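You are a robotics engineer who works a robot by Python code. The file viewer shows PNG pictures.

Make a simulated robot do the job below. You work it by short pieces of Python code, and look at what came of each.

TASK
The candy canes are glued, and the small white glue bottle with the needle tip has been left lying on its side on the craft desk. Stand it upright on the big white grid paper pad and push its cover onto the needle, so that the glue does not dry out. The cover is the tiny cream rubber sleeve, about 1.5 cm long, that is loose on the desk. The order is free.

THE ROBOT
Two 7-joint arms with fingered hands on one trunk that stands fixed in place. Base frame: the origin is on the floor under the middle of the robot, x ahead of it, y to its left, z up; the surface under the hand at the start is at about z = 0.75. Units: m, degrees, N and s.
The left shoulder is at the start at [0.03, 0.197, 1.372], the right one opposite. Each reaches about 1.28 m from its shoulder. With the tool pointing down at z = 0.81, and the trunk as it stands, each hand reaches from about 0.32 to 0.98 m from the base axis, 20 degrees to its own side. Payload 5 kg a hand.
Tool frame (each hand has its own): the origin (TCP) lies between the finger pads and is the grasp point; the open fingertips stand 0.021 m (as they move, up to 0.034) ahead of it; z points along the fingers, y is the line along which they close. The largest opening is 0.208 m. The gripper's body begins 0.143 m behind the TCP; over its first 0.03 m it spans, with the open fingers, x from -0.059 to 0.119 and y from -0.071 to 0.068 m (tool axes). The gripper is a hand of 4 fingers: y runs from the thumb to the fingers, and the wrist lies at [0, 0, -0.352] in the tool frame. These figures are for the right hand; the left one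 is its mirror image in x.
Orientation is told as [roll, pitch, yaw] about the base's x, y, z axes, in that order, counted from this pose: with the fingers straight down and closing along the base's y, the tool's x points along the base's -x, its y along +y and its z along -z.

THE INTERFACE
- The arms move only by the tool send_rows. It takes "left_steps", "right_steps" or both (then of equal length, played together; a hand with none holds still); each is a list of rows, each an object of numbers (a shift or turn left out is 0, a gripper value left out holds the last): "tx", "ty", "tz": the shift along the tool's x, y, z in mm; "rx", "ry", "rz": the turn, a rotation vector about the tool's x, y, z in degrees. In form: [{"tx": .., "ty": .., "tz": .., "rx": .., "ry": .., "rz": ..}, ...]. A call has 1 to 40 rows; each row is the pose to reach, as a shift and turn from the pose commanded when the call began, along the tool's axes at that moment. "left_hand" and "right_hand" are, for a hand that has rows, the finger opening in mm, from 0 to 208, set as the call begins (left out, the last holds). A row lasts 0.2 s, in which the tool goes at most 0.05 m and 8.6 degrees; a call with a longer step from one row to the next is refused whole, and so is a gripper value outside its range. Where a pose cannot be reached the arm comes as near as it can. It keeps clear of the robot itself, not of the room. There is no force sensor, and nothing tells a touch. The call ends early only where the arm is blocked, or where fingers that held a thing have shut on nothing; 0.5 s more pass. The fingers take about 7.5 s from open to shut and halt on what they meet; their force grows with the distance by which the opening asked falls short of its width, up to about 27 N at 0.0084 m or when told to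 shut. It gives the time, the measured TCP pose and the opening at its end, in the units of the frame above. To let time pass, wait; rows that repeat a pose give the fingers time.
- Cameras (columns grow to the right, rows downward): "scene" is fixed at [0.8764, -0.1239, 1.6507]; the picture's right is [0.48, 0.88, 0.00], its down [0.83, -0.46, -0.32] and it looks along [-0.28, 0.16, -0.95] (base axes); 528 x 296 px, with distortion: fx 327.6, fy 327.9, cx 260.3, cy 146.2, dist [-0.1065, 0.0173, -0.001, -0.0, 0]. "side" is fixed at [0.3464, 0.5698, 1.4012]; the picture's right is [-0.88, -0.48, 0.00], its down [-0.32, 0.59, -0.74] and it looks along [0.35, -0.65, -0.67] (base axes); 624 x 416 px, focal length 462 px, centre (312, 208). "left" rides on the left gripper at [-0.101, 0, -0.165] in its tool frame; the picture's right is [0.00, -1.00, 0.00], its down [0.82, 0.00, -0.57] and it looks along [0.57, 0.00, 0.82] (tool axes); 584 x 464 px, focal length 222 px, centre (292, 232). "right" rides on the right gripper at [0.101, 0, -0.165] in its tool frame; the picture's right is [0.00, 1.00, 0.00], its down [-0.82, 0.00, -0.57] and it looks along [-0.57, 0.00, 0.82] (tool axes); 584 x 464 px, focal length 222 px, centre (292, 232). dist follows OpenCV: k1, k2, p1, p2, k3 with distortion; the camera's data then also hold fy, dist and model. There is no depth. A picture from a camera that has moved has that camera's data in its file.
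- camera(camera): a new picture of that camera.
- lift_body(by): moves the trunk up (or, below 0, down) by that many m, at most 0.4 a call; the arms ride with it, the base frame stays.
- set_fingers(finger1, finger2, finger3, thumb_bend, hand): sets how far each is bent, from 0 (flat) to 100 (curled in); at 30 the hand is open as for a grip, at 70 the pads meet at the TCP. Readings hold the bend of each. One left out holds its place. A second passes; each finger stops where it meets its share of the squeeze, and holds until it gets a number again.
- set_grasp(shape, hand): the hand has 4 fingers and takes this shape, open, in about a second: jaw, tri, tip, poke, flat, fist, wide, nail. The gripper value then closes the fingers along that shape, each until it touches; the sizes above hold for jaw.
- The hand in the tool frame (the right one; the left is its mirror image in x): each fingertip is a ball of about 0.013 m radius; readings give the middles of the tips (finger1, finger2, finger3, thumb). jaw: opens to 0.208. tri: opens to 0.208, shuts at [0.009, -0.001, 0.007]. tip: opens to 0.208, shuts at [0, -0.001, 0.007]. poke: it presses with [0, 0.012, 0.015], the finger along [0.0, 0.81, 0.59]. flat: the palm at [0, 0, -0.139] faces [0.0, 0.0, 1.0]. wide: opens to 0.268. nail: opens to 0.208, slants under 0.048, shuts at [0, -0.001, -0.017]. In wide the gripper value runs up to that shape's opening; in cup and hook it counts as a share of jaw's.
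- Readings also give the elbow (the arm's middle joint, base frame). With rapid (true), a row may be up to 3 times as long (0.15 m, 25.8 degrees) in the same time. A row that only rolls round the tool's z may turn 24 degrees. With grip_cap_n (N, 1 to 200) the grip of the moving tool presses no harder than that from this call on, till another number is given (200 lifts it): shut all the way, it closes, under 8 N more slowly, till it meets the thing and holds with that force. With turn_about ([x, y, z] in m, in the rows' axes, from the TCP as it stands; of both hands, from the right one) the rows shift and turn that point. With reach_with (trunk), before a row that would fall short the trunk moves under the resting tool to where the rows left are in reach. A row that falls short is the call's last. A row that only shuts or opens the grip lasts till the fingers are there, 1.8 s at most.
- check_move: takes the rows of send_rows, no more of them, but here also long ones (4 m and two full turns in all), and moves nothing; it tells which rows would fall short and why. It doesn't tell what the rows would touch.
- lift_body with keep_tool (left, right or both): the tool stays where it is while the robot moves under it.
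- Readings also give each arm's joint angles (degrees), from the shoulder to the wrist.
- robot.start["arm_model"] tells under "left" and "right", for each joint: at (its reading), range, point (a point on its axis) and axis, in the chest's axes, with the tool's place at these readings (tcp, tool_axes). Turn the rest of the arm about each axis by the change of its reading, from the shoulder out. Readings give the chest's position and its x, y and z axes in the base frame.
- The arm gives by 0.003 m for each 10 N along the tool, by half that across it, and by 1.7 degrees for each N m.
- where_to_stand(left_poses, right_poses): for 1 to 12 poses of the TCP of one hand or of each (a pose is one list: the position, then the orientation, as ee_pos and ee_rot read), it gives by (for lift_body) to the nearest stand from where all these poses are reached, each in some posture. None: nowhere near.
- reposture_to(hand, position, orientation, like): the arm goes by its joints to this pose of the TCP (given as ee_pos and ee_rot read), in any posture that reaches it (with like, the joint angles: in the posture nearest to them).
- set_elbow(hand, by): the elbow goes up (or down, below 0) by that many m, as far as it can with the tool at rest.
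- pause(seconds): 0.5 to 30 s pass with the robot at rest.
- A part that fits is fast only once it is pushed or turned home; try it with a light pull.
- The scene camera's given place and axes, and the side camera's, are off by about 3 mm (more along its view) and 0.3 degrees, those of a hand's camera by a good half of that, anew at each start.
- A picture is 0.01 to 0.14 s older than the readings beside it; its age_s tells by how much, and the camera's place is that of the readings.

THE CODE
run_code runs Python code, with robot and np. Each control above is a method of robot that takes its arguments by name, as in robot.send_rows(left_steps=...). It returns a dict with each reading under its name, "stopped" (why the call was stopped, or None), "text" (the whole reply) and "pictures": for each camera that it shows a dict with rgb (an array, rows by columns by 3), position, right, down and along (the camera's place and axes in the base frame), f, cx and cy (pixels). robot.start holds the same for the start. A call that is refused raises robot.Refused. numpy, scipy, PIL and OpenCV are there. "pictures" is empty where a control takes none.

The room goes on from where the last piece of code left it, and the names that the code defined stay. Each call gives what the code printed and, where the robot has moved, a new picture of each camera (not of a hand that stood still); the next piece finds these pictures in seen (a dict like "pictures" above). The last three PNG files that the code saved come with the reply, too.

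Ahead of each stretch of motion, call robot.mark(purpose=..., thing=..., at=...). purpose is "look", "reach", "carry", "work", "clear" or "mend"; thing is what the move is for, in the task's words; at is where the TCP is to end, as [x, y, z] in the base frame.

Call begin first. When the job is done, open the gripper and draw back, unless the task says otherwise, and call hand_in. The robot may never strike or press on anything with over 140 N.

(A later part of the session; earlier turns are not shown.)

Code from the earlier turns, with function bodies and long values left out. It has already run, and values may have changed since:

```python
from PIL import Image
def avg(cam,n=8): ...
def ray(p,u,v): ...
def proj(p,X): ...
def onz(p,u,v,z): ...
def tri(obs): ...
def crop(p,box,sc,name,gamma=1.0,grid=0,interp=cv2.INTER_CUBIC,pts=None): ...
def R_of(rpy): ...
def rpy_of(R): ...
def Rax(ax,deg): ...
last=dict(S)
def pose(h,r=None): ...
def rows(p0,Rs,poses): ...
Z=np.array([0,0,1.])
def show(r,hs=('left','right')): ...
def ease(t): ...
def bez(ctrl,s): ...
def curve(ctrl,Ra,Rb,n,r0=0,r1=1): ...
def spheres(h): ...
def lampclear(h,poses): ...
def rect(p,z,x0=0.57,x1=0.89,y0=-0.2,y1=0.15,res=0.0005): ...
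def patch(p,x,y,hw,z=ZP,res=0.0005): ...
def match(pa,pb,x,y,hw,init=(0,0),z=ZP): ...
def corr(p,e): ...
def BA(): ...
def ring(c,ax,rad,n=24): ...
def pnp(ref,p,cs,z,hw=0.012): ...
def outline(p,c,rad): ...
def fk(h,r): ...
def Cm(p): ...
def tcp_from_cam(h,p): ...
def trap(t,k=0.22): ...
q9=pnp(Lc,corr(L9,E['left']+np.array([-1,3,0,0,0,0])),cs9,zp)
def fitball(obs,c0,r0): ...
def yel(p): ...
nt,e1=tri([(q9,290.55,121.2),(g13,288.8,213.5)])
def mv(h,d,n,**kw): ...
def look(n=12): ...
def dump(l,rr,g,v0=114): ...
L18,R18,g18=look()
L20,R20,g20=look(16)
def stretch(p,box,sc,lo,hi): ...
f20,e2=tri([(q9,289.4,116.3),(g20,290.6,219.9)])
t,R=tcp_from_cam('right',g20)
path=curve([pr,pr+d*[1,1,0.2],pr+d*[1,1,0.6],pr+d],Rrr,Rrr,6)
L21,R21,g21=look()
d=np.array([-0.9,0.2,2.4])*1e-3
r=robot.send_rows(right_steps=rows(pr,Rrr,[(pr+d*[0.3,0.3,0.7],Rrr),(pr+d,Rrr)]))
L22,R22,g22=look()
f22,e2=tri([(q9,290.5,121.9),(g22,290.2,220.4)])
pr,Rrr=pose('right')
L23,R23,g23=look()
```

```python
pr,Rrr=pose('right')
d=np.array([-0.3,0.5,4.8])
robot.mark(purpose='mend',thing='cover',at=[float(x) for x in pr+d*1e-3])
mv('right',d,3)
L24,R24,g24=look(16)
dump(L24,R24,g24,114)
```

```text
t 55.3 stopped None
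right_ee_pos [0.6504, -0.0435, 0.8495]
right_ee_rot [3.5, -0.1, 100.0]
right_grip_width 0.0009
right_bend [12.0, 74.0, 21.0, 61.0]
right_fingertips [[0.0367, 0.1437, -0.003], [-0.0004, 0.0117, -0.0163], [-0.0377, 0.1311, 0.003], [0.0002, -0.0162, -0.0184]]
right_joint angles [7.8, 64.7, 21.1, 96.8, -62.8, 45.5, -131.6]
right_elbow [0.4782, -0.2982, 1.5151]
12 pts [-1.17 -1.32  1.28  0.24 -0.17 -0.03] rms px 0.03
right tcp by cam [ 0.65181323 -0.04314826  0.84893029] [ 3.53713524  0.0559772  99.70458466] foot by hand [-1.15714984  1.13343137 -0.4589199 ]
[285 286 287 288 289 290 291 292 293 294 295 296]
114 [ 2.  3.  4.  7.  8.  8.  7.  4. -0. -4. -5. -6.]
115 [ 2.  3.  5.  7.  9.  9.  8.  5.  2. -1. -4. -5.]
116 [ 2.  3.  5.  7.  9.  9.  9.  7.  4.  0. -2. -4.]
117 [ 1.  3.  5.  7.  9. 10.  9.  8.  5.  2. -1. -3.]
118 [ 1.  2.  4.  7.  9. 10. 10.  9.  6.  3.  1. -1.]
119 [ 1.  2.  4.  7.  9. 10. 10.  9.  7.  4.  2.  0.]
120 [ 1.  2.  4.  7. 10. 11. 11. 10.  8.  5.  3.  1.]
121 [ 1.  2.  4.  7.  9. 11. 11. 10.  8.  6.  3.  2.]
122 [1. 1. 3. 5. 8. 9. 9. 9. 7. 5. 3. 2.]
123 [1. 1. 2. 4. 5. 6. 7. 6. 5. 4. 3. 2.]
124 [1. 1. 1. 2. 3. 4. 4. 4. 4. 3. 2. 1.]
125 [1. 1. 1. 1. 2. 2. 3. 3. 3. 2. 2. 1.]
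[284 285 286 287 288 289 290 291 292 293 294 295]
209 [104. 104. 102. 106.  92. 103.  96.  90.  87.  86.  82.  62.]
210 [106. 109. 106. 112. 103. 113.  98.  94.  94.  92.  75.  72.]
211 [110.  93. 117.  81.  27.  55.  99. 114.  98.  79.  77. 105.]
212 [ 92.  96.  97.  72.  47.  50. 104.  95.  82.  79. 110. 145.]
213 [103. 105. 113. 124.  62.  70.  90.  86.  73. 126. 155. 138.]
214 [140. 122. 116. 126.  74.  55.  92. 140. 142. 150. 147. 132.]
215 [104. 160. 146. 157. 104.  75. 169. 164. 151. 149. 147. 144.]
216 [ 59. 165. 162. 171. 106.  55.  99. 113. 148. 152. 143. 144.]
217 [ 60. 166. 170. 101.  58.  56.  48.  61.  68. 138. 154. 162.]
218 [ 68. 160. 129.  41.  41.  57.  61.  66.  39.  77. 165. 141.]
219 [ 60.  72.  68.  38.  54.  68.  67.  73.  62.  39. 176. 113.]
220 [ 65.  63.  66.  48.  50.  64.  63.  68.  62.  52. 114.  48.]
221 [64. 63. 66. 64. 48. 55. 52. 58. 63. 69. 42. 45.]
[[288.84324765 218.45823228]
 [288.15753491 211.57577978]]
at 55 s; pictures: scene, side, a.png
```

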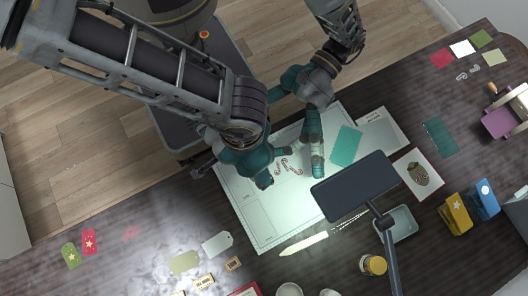

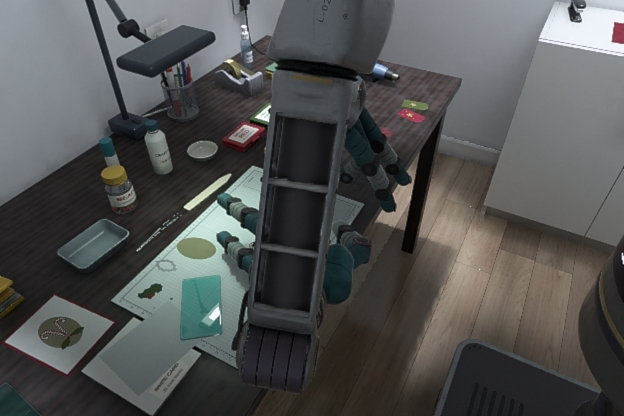

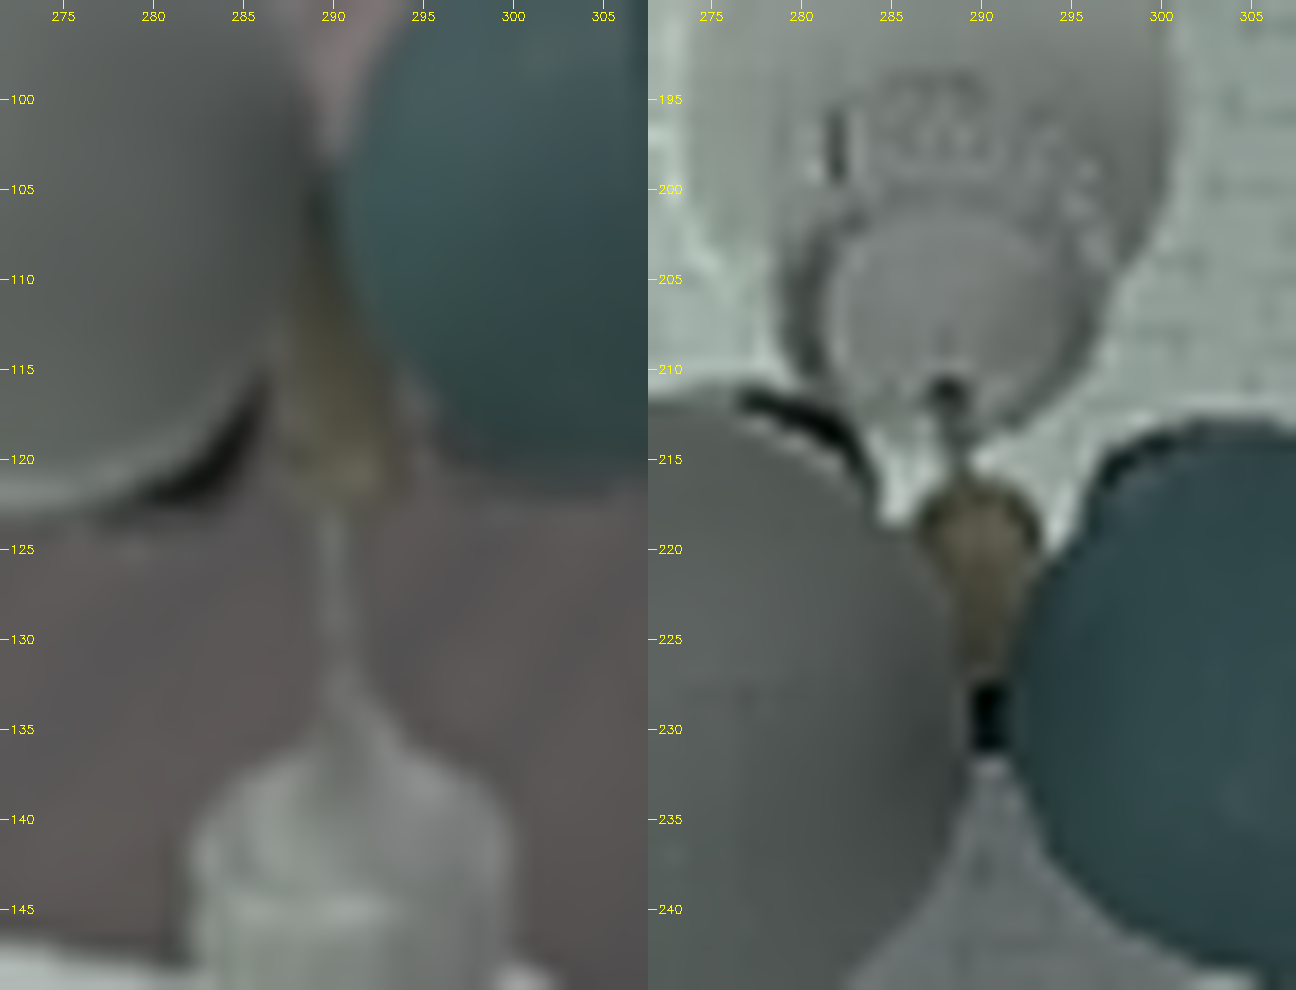

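```python
pr,Rrr=pose('right')
robot.mark(purpose='work',thing='cover',at=[float(x) for x in pr-Z*0.013])
d=np.array([0.3,-0.35,-3.0])*1e-3
r=robot.send_rows(right_steps=rows(pr,Rrr,[(pr+d*[1,1,f],Rrr) for f in (0.15,0.4,0.7,1)]));last.update(r);show(r,['right'])
L25,R25,g25=look()
dump(L25,R25,g25,118)
```

```text
t 56.5 stopped None
right_ee_pos [0.6496, -0.0449, 0.8479]
right_ee_rot [3.5, -0.1, 100.0]
right_grip_width 0.0009
right_bend [12.0, 74.0, 21.0, 61.0]
right_fingertips [[0.0367, 0.1437, -0.003], [-0.0004, 0.0117, -0.0163], [-0.0377, 0.1311, 0.003], [0.0002, -0.0162, -0.0184]]
right_joint angles [7.9, 64.8, 21.0, 96.8, -62.9, 45.4, -131.7]
right_elbow [0.4775, -0.2984, 1.5153]
12 pts [-2.16 -0.62  0.07  0.25 -0.09  0.04] rms px 0.04
right tcp by cam [ 0.65188474 -0.04442592  0.84699903] [ 3.62005241 -0.01749863 99.72590616] foot by hand [-1.08499539 -0.14430523 -2.39159673]
[285 286 287 288 289 290 291 292 293 294 295 296]
118 [ 1.  2.  2.  4.  6.  7.  7.  6.  4.  1. -2. -4.]
119 [ 1.  1.  2.  4.  6.  7.  8.  7.  5.  3.  0. -2.]
120 [ 0.  1.  2.  4.  6.  7.  7.  7.  6.  4.  1. -1.]
121 [0. 0. 2. 4. 6. 8. 8. 7. 6. 4. 2. 0.]
122 [-0.  0.  2.  4.  7.  8.  8.  7.  6.  4.  2.  1.]
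123 [0. 1. 2. 4. 6. 8. 7. 7. 5. 4. 2. 1.]
124 [0. 1. 2. 3. 5. 6. 6. 6. 4. 3. 2. 1.]
125 [1. 1. 1. 2. 4. 4. 5. 4. 3. 2. 1. 1.]
126 [1. 1. 2. 2. 2. 3. 3. 3. 2. 2. 1. 1.]
127 [1. 1. 1. 2. 2. 3. 3. 3. 2. 2. 1. 1.]
128 [1. 2. 1. 2. 2. 2. 2. 2. 2. 1. 1. 1.]
129 [2. 2. 2. 2. 2. 2. 2. 2. 1. 1. 0. 0.]
[284 285 286 287 288 289 290 291 292 293 294 295]
209 [ 96.  96.  92.  96. 101.  99.  94.  94.  95.  91.  83.  73.]
210 [ 98.  96.  91.  87. 101.  99.  94.  92.  95.  92.  86.  71.]
211 [93. 92. 83. 83. 99. 97. 91. 92. 96. 94. 77. 71.]
212 [101.  94.  81.  85. 109. 104.  93. 100.  98.  98.  74.  72.]
213 [127. 132.  92.  52.  33.  64. 100. 114. 109.  77.  74.  93.]
214 [116. 115. 126.  66.  31.  61. 125. 126.  84.  76. 120. 154.]
215 [ 61.  94. 107. 106.  38.  95. 114. 107.  77. 133. 164. 146.]
216 [ 42. 126. 104. 101.  60.  85.  88. 104. 156. 171. 158. 161.]
217 [ 62. 166. 157.  92.  75.  79.  78.  76.  76. 145. 152. 154.]
218 [ 68. 152. 120.  32.  41.  55.  75.  57.  40.  98. 166. 139.]
219 [ 61.  72.  62.  30.  73.  73.  72.  75.  68.  63. 188. 120.]
220 [ 65.  62.  63.  43.  67.  69.  67.  71.  64.  45. 118.  48.]
221 [64. 62. 65. 60. 56. 59. 58. 61. 67. 61. 42. 44.]
[[288.8066292  220.90268316]
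 [288.10041275 213.8564835 ]]
at 56 s; pictures: scene, side, a.png
```

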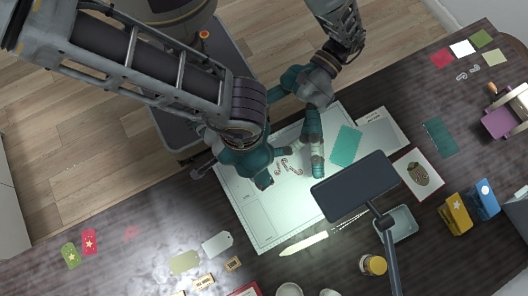

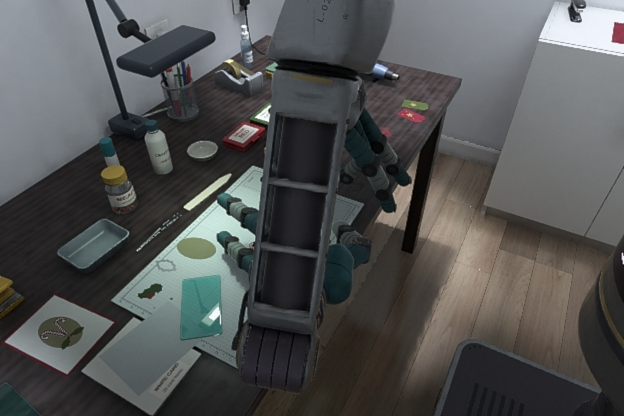

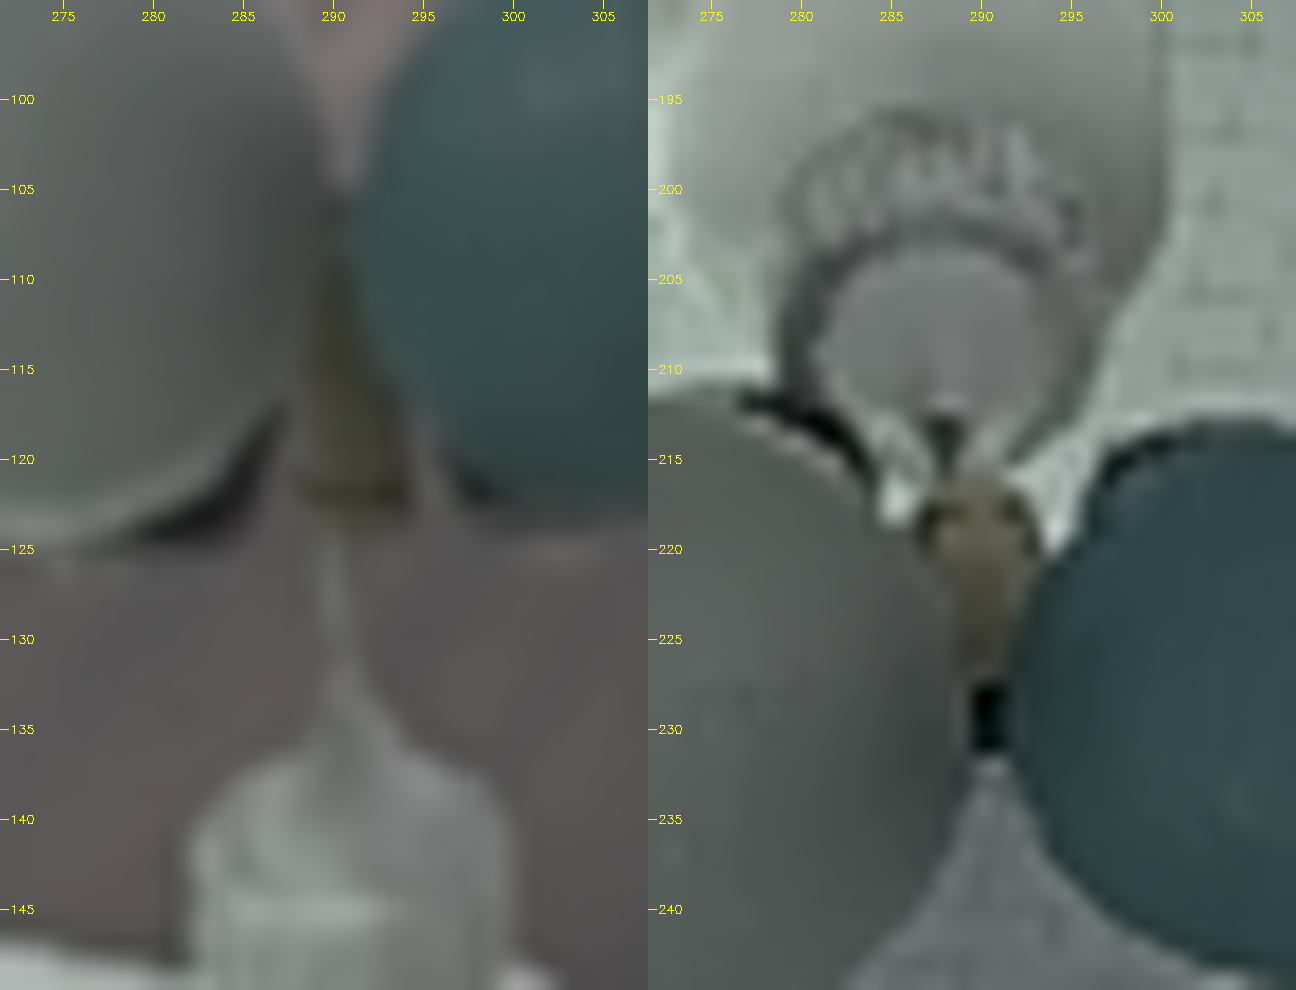

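```python
pr,Rrr=pose('right')
robot.mark(purpose='work',thing='cover',at=[float(x) for x in pr-Z*0.011])
mv('right',[0.7,0.3,-6.5],5)
L26,R26,g26=look()
dump(L26,R26,g26,124)
```

```text
t 57.9 stopped None
right_ee_pos [0.6498, -0.043, 0.8405]
right_ee_rot [3.5, -0.1, 100.0]
right_grip_width 0.0017
right_bend [12.0, 74.0, 21.0, 85.0]
right_fingertips [[0.0367, 0.1437, -0.003], [0.0001, 0.0139, -0.0161], [-0.0377, 0.1311, 0.003], [0.0002, -0.0162, -0.0184]]
right_joint angles [7.7, 65.5, 20.6, 96.3, -63.2, 45.0, -131.5]
right_elbow [0.4789, -0.295, 1.5093]
12 pts [-0.69 -0.21 -1.3   0.23 -0.1   0.1 ] rms px 0.05
right tcp by cam [ 0.65248625 -0.04329987  0.84026727] [ 3.58005112  0.02833663 99.695148  ] foot by hand [-0.48354933  0.98141168 -9.122764  ]
[285 286 287 288 289 290 291 292 293 294 295 296]
124 [ 1.  2.  4.  7.  9.  9.  9.  7.  4. -1. -3. -6.]
125 [ 2.  3.  5.  7.  9. 10. 10.  9.  6.  2. -2. -4.]
126 [ 2.  3.  5.  8.  9. 10. 11. 10.  7.  4. -0. -3.]
127 [ 2.  3.  5.  8. 10. 11. 11. 10.  8.  5.  1. -2.]
128 [ 2.  3.  5.  7. 10. 11. 11. 11.  9.  5.  2. -1.]
129 [ 1.  3.  5.  8. 10. 11. 11. 11.  8.  5.  2.  0.]
130 [ 2.  3.  5.  7.  9. 11. 11.  9.  7.  4.  2.  1.]
131 [2. 3. 4. 6. 8. 8. 8. 6. 4. 2. 2. 1.]
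132 [2. 3. 4. 5. 5. 6. 5. 4. 2. 2. 2. 2.]
133 [3. 3. 3. 4. 4. 4. 3. 2. 1. 2. 2. 2.]
134 [3. 3. 3. 3. 3. 3. 2. 1. 1. 2. 2. 3.]
135 [3. 3. 3. 3. 3. 2. 2. 1. 1. 1. 2. 3.]
[284 285 286 287 288 289 290 291 292 293 294 295]
209 [73. 75. 77. 80. 86. 88. 89. 90. 88. 90. 86. 79.]
210 [66. 73. 76. 79. 83. 86. 89. 90. 90. 91. 90. 96.]
211 [66. 75. 78. 80. 86. 89. 90. 87. 87. 87. 84. 93.]
212 [68. 71. 76. 79. 81. 84. 85. 83. 86. 87. 84. 96.]
213 [ 69.  71.  72.  75.  75.  81.  83.  82.  85.  86.  87. 101.]
214 [62. 75. 76. 72. 77. 84. 85. 83. 90. 86. 95. 91.]
215 [34. 86. 74. 73. 76. 82. 84. 82. 93. 79. 75. 45.]
216 [15. 50. 73. 81. 65. 49. 72. 82. 89. 70. 64. 47.]
217 [ 62.  40.  71.  74.  67.  64.  77.  63.  82.  52.  48. 100.]
218 [ 72.  67.  66.  53.  22.  44.  56.  39.  48.  47. 148. 196.]
219 [ 62.  71.  62.  27.  59.  60.  69.  61.  70.  41. 189. 173.]
220 [ 68.  65.  75.  51.  56.  58.  66.  58.  65.  51. 176. 108.]
221 [ 67.  64.  64.  65.  57.  57.  62.  59.  65.  61. 106.  40.]
[[290.15932461 224.12860518]
 [289.37241637 216.70940358]]
at 58 s; pictures: scene, right, side, a.png
```

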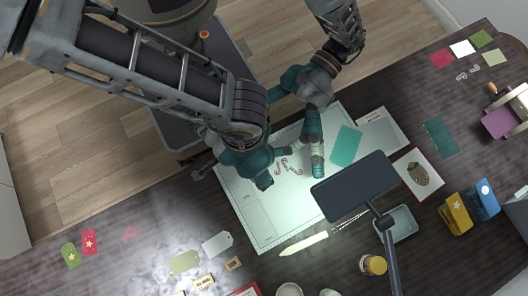

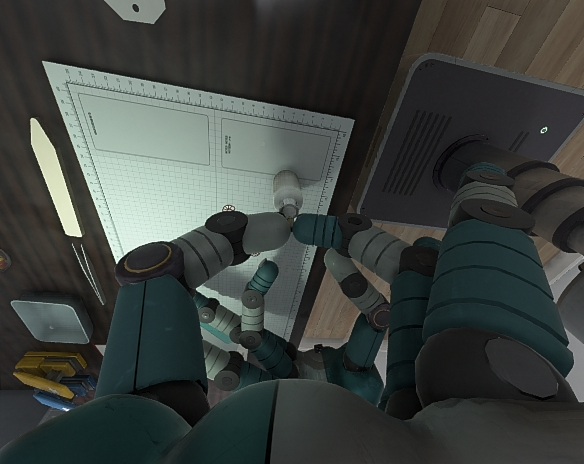

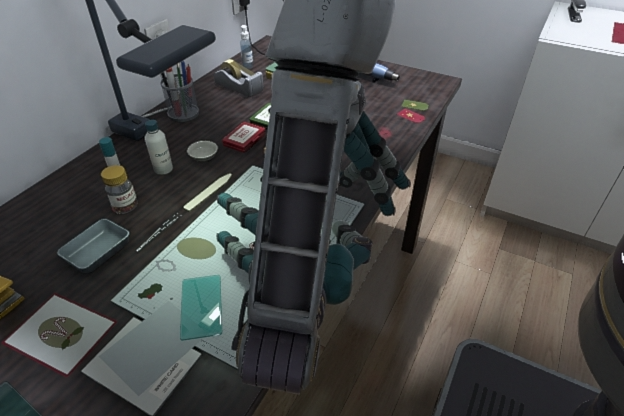

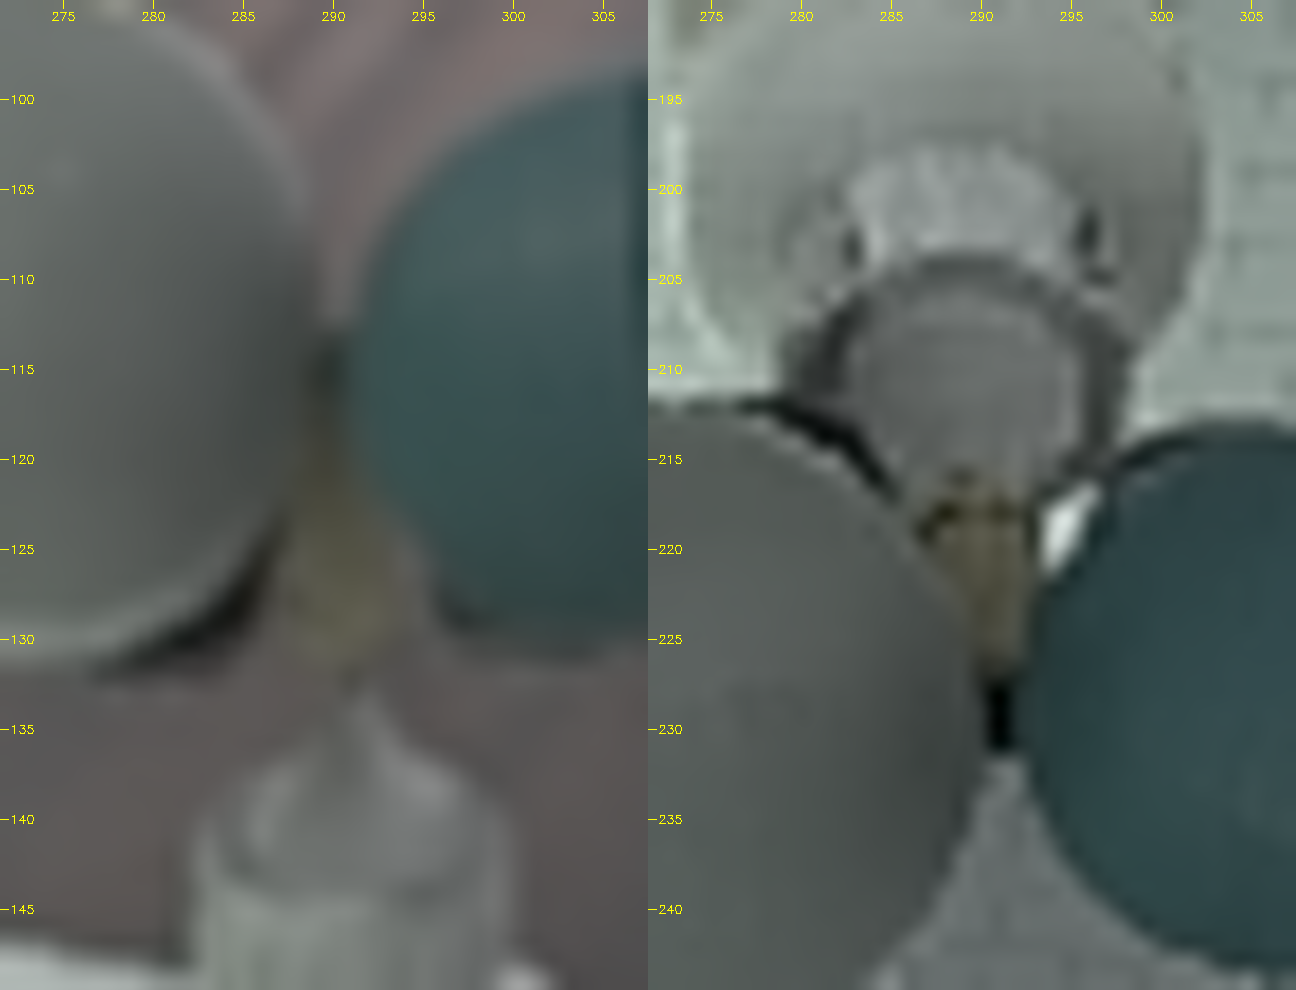

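```python
pr,Rrr=pose('right')
robot.mark(purpose='work',thing='cover',at=[float(x) for x in pr-Z*0.006])
d=np.array([0.3,-0.5,-8.2])*1e-3
path=curve([pr,pr+d*[1,1,0.3],pr+d*[1,1,0.7],pr+d],Rrr,Rrr,7)
r=robot.send_rows(right_steps=rows(pr,Rrr,path));last.update(r);show(r,['right'])
L27,R27,g27=look()
dump(L27,R27,g27,127)
Image.fromarray(np.hstack([stretch(x,(281,112,301,148),18,15,100) for x in (L20,L18,L26,L27)])).save('b.png')
```

```text
t 59.5 stopped None
right_ee_pos [0.652, -0.0433, 0.8356]
right_ee_rot [3.5, -0.1, 99.9]
right_grip_width 0.0031
right_bend [12.0, 74.0, 21.0, 86.0]
right_fingertips [[0.0367, 0.1437, -0.003], [0.0004, 0.0127, -0.0171], [-0.0377, 0.1311, 0.003], [0.0004, -0.0154, -0.0196]]
right_joint angles [7.7, 66.1, 20.4, 95.9, -63.4, 44.7, -131.5]
right_elbow [0.481, -0.2939, 1.5056]
12 pts [-0.87 -0.16  0.09  0.23 -0.17  0.03] rms px 0.05
right tcp by cam [ 0.65328018 -0.04330724  0.83455482] [ 3.53394888  0.0189023  99.69565082] foot by hand [  0.30994603   0.97389231 -14.83399911]
[285 286 287 288 289 290 291 292 293 294 295 296]
127 [ 1.  2.  3.  5.  6.  5.  2. -2. -5. -6. -6. -6.]
128 [ 1.  2.  4.  5.  6.  6.  4.  1. -3. -5. -6. -6.]
129 [ 1.  2.  4.  6.  7.  7.  6.  3. -1. -4. -5. -6.]
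130 [ 1.  2.  4.  5.  7.  7.  7.  5.  1. -2. -4. -5.]
131 [ 0.  2.  4.  5.  7.  8.  7.  6.  3. -0. -2. -4.]
132 [ 1.  1.  3.  5.  7.  8.  8.  6.  4.  1. -1. -2.]
133 [ 1.  2.  4.  5.  6.  7.  7.  6.  4.  2.  0. -1.]
134 [1. 3. 4. 4. 5. 5. 5. 4. 3. 2. 1. 0.]
135 [2. 3. 3. 3. 3. 3. 3. 2. 2. 2. 1. 1.]
136 [2. 2. 2. 2. 2. 2. 1. 1. 1. 1. 1. 1.]
137 [2. 2. 2. 2. 2. 2. 1. 1. 0. 0. 1. 0.]
138 [ 2.  2.  2.  2.  2.  2.  1.  1.  0. -0.  0. -0.]
[284 285 286 287 288 289 290 291 292 293 294 295]
209 [ 46.  43.  42.  52.  74.  87. 100.  94. 106.  77.  63.  42.]
210 [25. 42. 73. 85. 84. 89. 92. 90. 92. 86. 86. 64.]
211 [35. 84. 85. 83. 80. 86. 87. 87. 87. 84. 86. 94.]
212 [76. 91. 72. 74. 75. 82. 83. 82. 83. 77. 77. 82.]
213 [65. 88. 74. 76. 76. 82. 82. 83. 83. 77. 77. 72.]
214 [38. 93. 71. 72. 73. 72. 72. 72. 72. 72. 72. 67.]
215 [ 9. 67. 69. 70. 70. 71. 71. 70. 70. 67. 67. 66.]
216 [21. 44. 67. 66. 67. 67. 67. 67. 65. 64. 64. 64.]
217 [69. 23. 62. 66. 66. 66. 61. 55. 57. 60. 63. 64.]
218 [78. 64. 48. 72. 56. 62. 62. 65. 64. 58. 58. 61.]
219 [70. 72. 78. 58. 34. 32. 32. 33. 26. 57. 77. 41.]
220 [69. 69. 71. 53. 38. 65. 64. 65. 58. 32. 36. 26.]
221 [68. 66. 63. 74. 55. 60. 61. 61. 65. 83. 19. 42.]
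[[291.51000829 228.05847168]
 [290.64556524 220.25551346]]
at 60 s; pictures: scene, right, side, a.png, b.png
```

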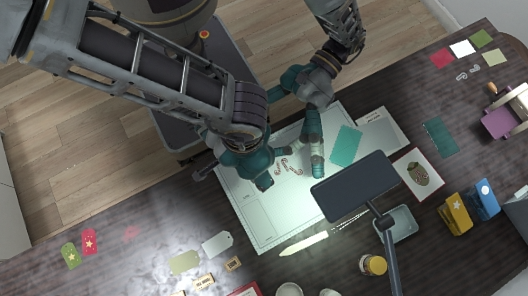

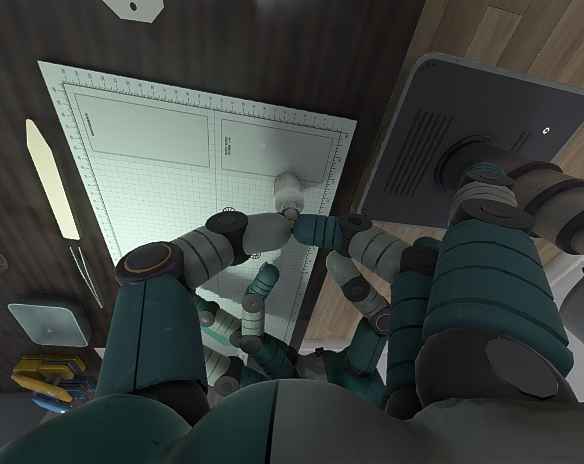

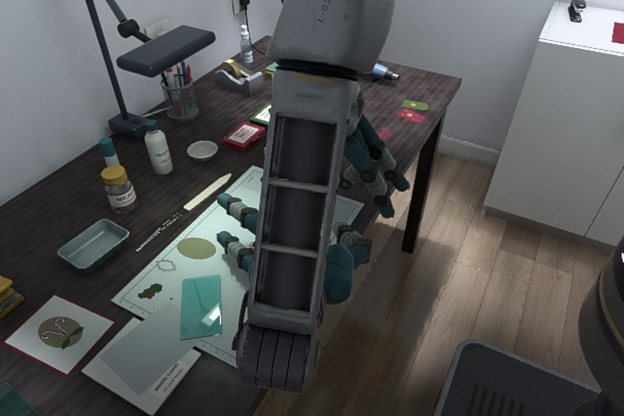

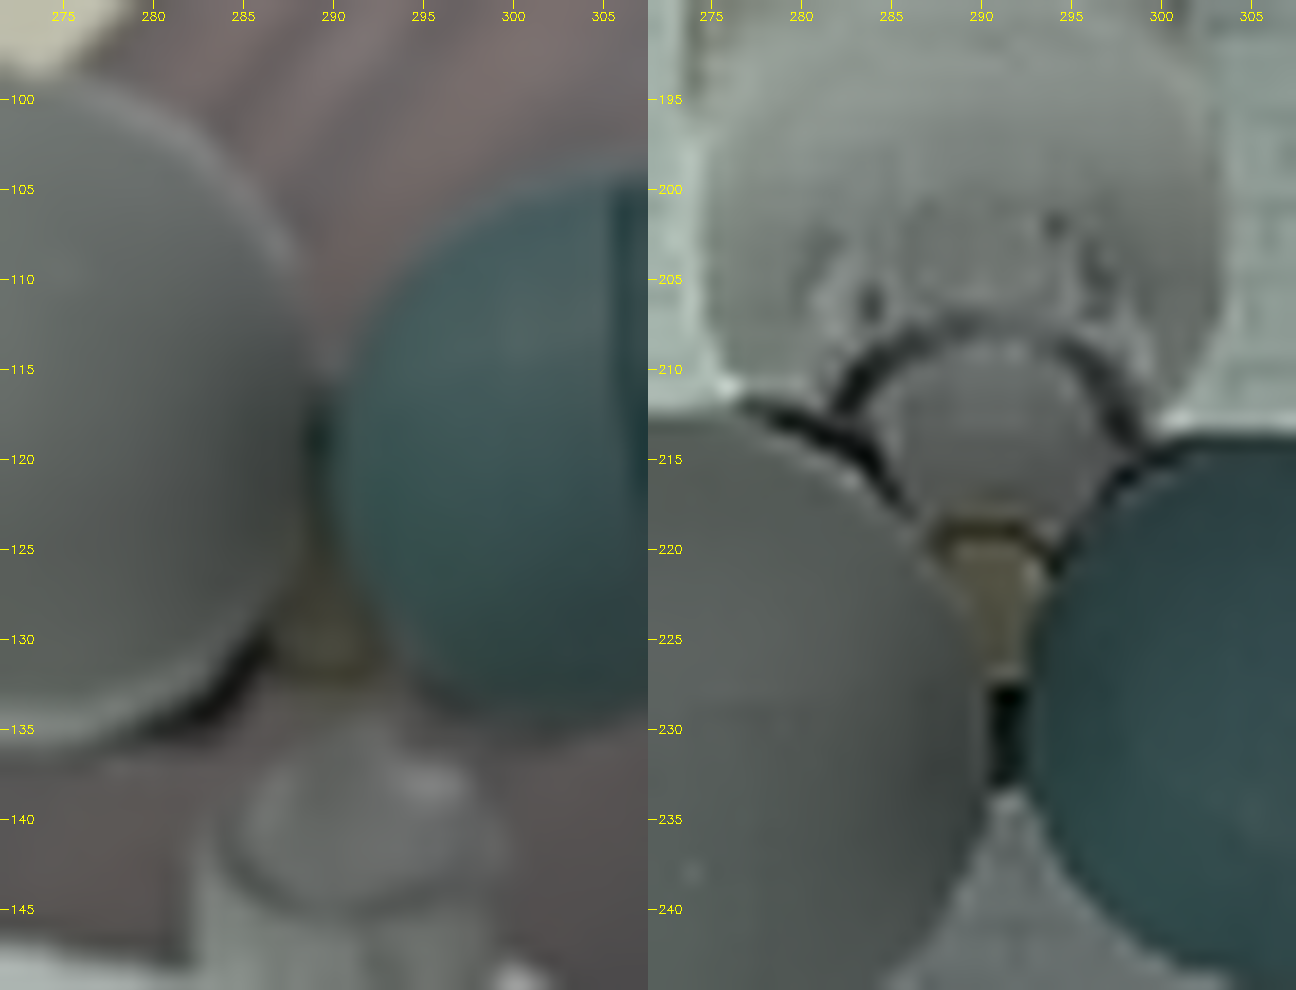

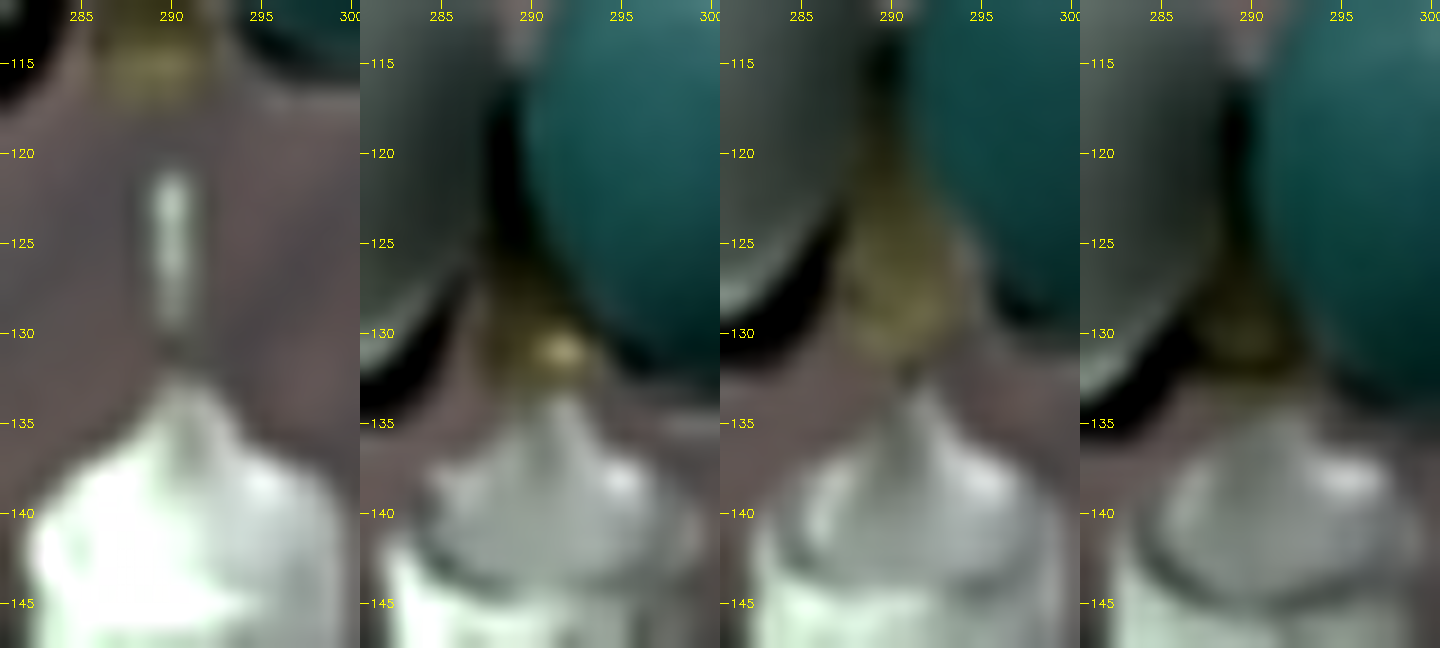

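```python
pr,Rrr=pose('right')
robot.mark(purpose='work',thing='cover',at=[float(x) for x in pr-Z*0.001])
mv('right',[-0.4,-0.5,-1.8],4,right_hand=0,grip_cap_n=10)
L28,R28,g28=look()
dump(L28,R28,g28,127)
Image.fromarray(np.hstack([stretch(x,(281,112,301,148),18,15,100) for x in (L20,L18,L27,L28)])).save('b.png')
```

```text
t 60.4 stopped None
right_ee_pos [0.6512, -0.0443, 0.8345]
right_ee_rot [3.4, -0.1, 100.0]
right_grip_width 0.0022
right_bend [16.0, 75.0, 25.0, 86.0]
right_fingertips [[0.0367, 0.1364, 0.0004], [-0.0003, 0.0117, -0.0175], [-0.0367, 0.1252, 0.005], [0.0004, -0.0154, -0.0196]]
right_joint angles [7.8, 66.1, 20.3, 96.0, -63.5, 44.5, -131.4]
right_elbow [0.4837, -0.2947, 1.5024]
12 pts [-0.99 -0.35 -1.28  0.22 -0.07  0.04] rms px 0.04
right tcp by cam [ 0.65269448 -0.04410506  0.83326575] [ 3.50019666 -0.04378896 99.68904421] foot by hand [ -0.27588327   0.17526296 -16.12169423]
[285 286 287 288 289 290 291 292 293 294 295 296]
127 [ 0.  0.  1.  3.  4.  4.  1. -3. -5. -6. -7. -7.]
128 [ 1.  1.  2.  3.  5.  5.  3. -0. -4. -6. -7. -7.]
129 [ 1.  1.  2.  4.  5.  6.  5.  2. -2. -4. -6. -6.]
130 [ 1.  1.  2.  4.  6.  6.  6.  4.  0. -3. -5. -6.]
131 [ 1.  1.  3.  5.  6.  7.  7.  5.  2. -1. -3. -4.]
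132 [ 1.  1.  2.  5.  7.  7.  7.  6.  3.  0. -2. -4.]
133 [ 0.  1.  3.  5.  6.  7.  7.  6.  4.  1. -1. -2.]
134 [ 1.  1.  3.  4.  5.  6.  6.  4.  3.  1.  0. -1.]
135 [ 1.  2.  3.  3.  4.  4.  4.  3.  2.  1.  1. -0.]
136 [1. 2. 2. 3. 3. 2. 2. 1. 1. 1. 1. 0.]
137 [2. 2. 2. 2. 2. 2. 1. 0. 0. 1. 1. 1.]
138 [ 2.  2.  2.  2.  2.  1.  1.  0. -0.  0. -0.  0.]
[284 285 286 287 288 289 290 291 292 293 294 295]
209 [83. 34. 39. 44. 55. 58. 54. 48. 62. 53. 61. 71.]
210 [30. 27. 29. 48. 67. 79. 84. 72. 64. 47. 42. 55.]
211 [ 19.  44.  68.  94.  93.  99.  99.  92. 104.  85.  60.  61.]
212 [60. 76. 78. 80. 77. 82. 84. 81. 85. 87. 78. 60.]
213 [61. 63. 71. 73. 72. 77. 79. 75. 77. 78. 71. 68.]
214 [28. 70. 73. 68. 68. 72. 74. 71. 72. 74. 70. 64.]
215 [ 8. 53. 76. 70. 69. 69. 72. 72. 74. 76. 72. 66.]
216 [53. 22. 70. 65. 64. 62. 66. 66. 68. 70. 68. 69.]
217 [102.  23.  49.  62.  60.  58.  59.  64.  64.  65.  60.  73.]
218 [76. 75. 47. 66. 58. 59. 58. 61. 66. 74. 65. 59.]
219 [68. 68. 77. 64. 50. 47. 42. 45. 51. 63. 62. 32.]
220 [67. 66. 68. 67. 35. 49. 50. 51. 20. 47. 68. 42.]
221 [66. 64. 63. 67. 60. 60. 53. 58. 64. 30. 36. 39.]
[[290.71783245 229.70049764]
 [289.89960003 221.77056253]]
at 60 s; pictures: scene, side, a.png, b.png
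```

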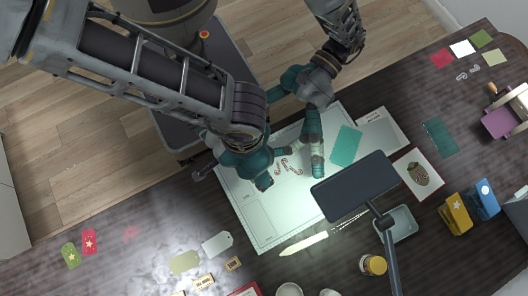

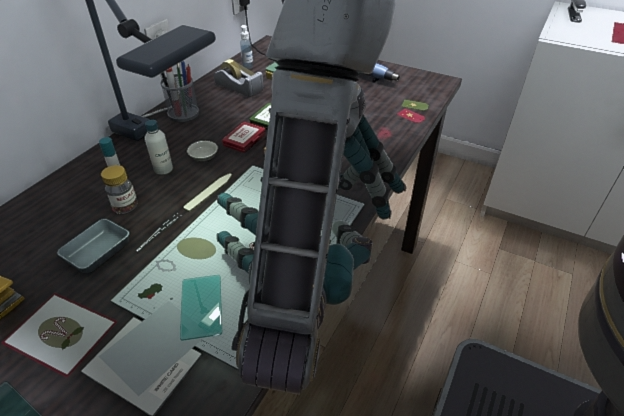

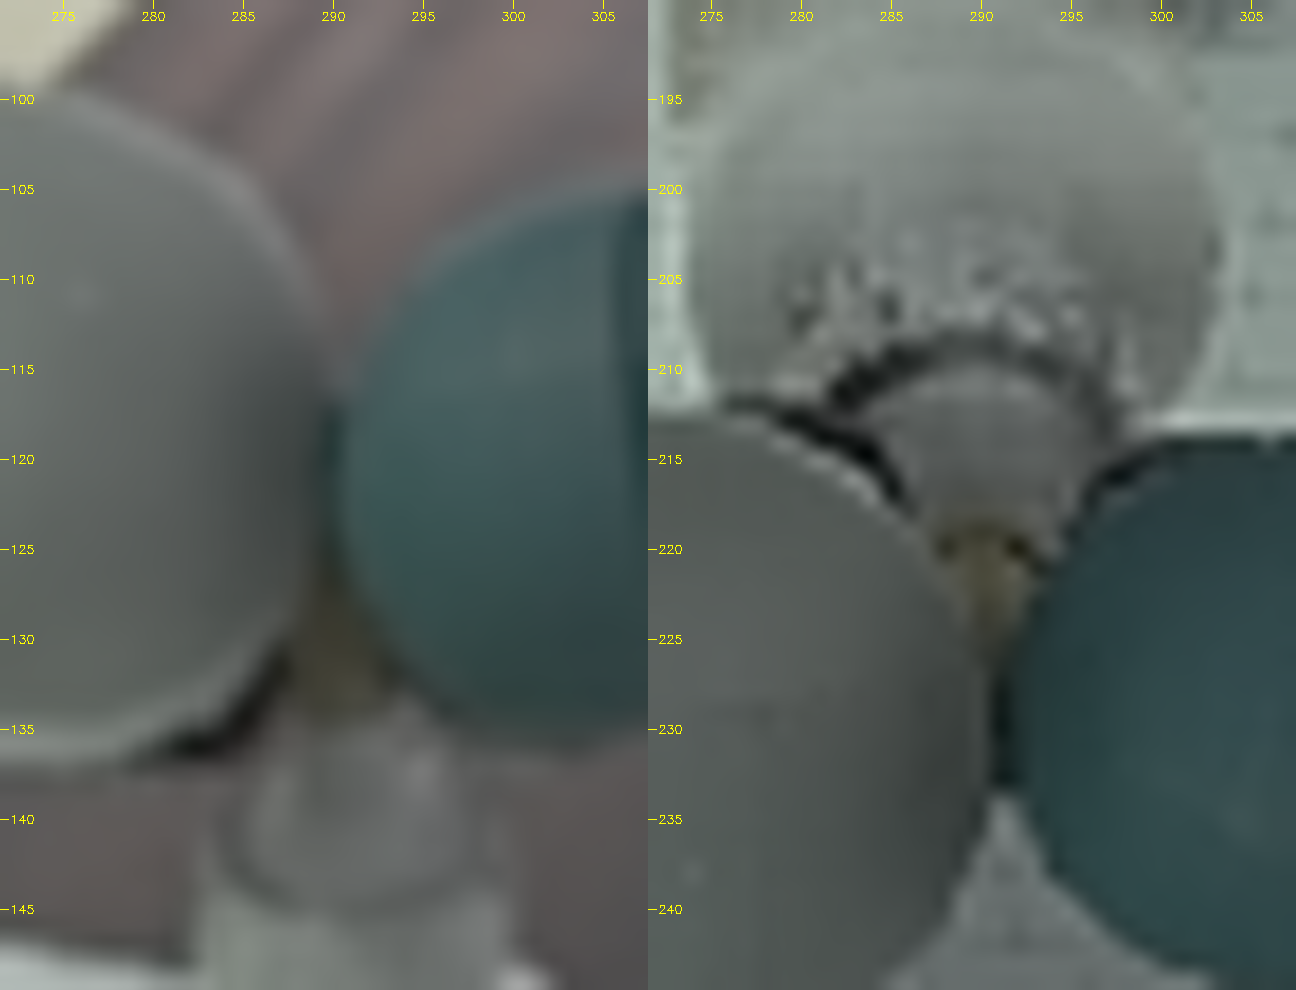

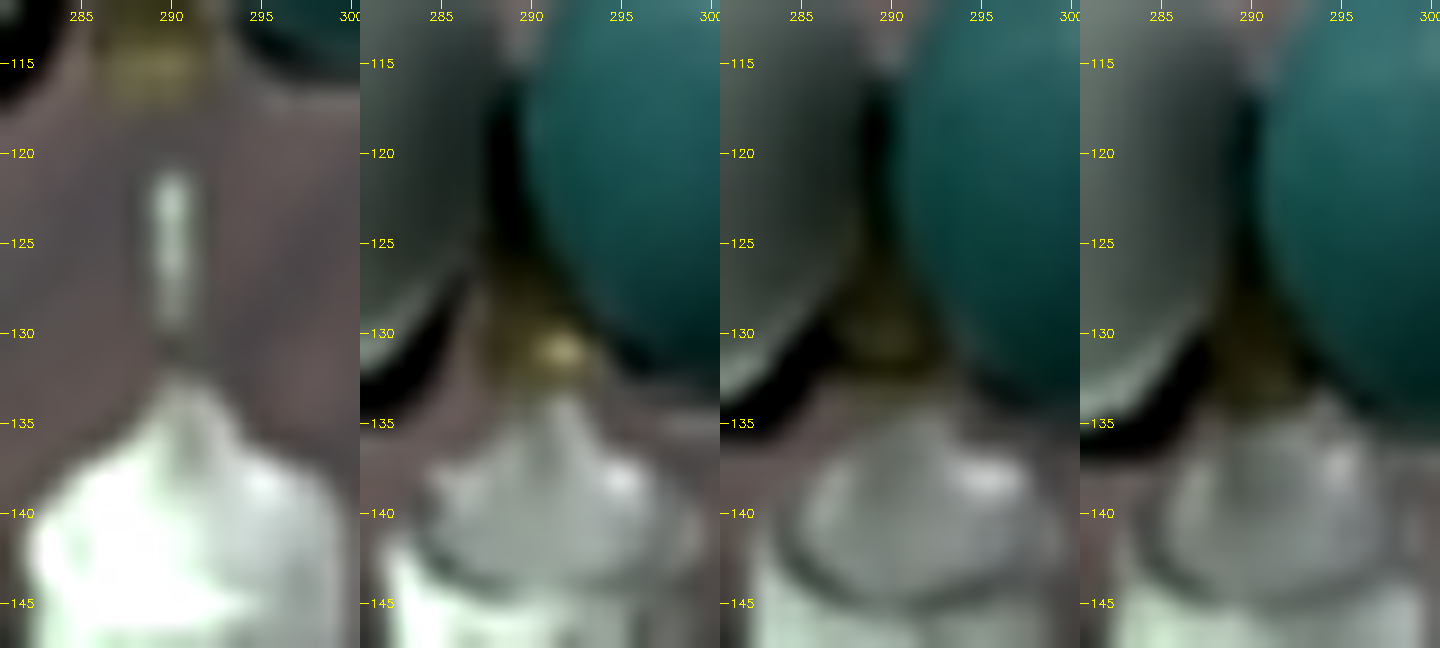

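```python
pr,Rrr=pose('right')
robot.mark(purpose='work',thing='cover',at=[float(x) for x in pr+Z*0.006])
mv('right',[0.2,0,9.0],7)
L29,R29,g29=look()
dump(L29,R29,g29,125)
Image.fromarray(np.hstack([crop(x,(268,100,316,205),9,None,0.7,10) for x in (L20,L28,L29)])).save('c.png')
```

```text
t 62.3 stopped None
right_ee_pos [0.6513, -0.045, 0.8387]
right_ee_rot [3.4, -0.1, 100.0]
right_grip_width 0.0009
right_bend [15.0, 74.0, 25.0, 85.0]
right_fingertips [[0.0366, 0.1377, 0.0008], [-0.0001, 0.012, -0.0159], [-0.0371, 0.1247, 0.0057], [-0.0002, -0.0161, -0.0184]]
right_joint angles [7.8, 65.6, 20.5, 96.2, -63.2, 45.0, -131.7]
right_elbow [0.4809, -0.295, 1.5082]
12 pts [ 0.19 -0.94 -0.1   0.13 -0.15 -0.02] rms px 0.07
right tcp by cam [ 0.65324829 -0.04409156  0.83888337] [ 3.5866517  -0.00669166 99.71653583] foot by hand [  0.27833111   0.18989048 -10.50652006]
[285 286 287 288 289 290 291 292 293 294 295 296]
125 [ 0.  1.  2.  4.  6.  6.  5.  2. -1. -4. -5. -6.]
126 [ 1.  1.  3.  5.  6.  7.  6.  3.  0. -3. -4. -5.]
127 [ 1.  2.  4.  6.  7.  8.  7.  5.  2. -1. -3. -5.]
128 [ 1.  3.  4.  6.  8.  8.  8.  6.  3.  0. -2. -3.]
129 [ 2.  3.  5.  7.  8.  8.  8.  7.  4.  1. -1. -2.]
130 [ 2.  3.  5.  7.  8.  8.  8.  6.  4.  1. -0. -1.]
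131 [ 2.  3.  5.  6.  6.  6.  6.  4.  3.  1.  0. -0.]
132 [2. 3. 3. 4. 4. 3. 3. 2. 1. 0. 0. 1.]
133 [ 2.  2.  2.  2.  2.  2.  2.  1. -0. -0.  0.  1.]
134 [ 2.  2.  2.  1.  1.  1.  1.  0. -0. -0.  0.  1.]
135 [1. 1. 1. 1. 1. 1. 1. 1. 0. 0. 0. 0.]
136 [ 1.  1.  0.  1.  1.  1.  1.  1.  0.  0. -0. -0.]
[284 285 286 287 288 289 290 291 292 293 294 295]
209 [ 27.  34.  83. 111. 109. 116. 112. 113. 100.  72.  73.  62.]
210 [ 52.  89.  89.  97.  98.  99. 101. 102.  96.  94.  79.  60.]
211 [85. 72. 78. 85. 88. 89. 93. 93. 88. 83. 82. 76.]
212 [81. 66. 77. 81. 85. 85. 88. 87. 87. 82. 76. 79.]
213 [60. 68. 80. 83. 85. 86. 87. 84. 82. 78. 71. 72.]
214 [49. 72. 75. 74. 80. 80. 82. 80. 78. 77. 72. 72.]
215 [19. 69. 74. 71. 79. 78. 80. 76. 74. 73. 68. 75.]
216 [23. 48. 76. 72. 79. 76. 76. 72. 74. 72. 68. 77.]
217 [79. 33. 70. 61. 63. 64. 62. 58. 68. 65. 72. 71.]
218 [77. 66. 69. 44. 45. 43. 40. 41. 50. 65. 55. 44.]
219 [71. 70. 68. 26. 62. 58. 57. 54. 48. 40. 12. 52.]
220 [69. 67. 72. 62. 61. 58. 57. 55. 59. 41. 36. 51.]
221 [68. 66. 63. 71. 59. 53. 50. 51. 58. 51. 43. 50.]
[[291.00372459 225.93388179]
 [290.17004817 218.39383829]]
at 62 s; pictures: scene, right, side, a.png, c.png
```

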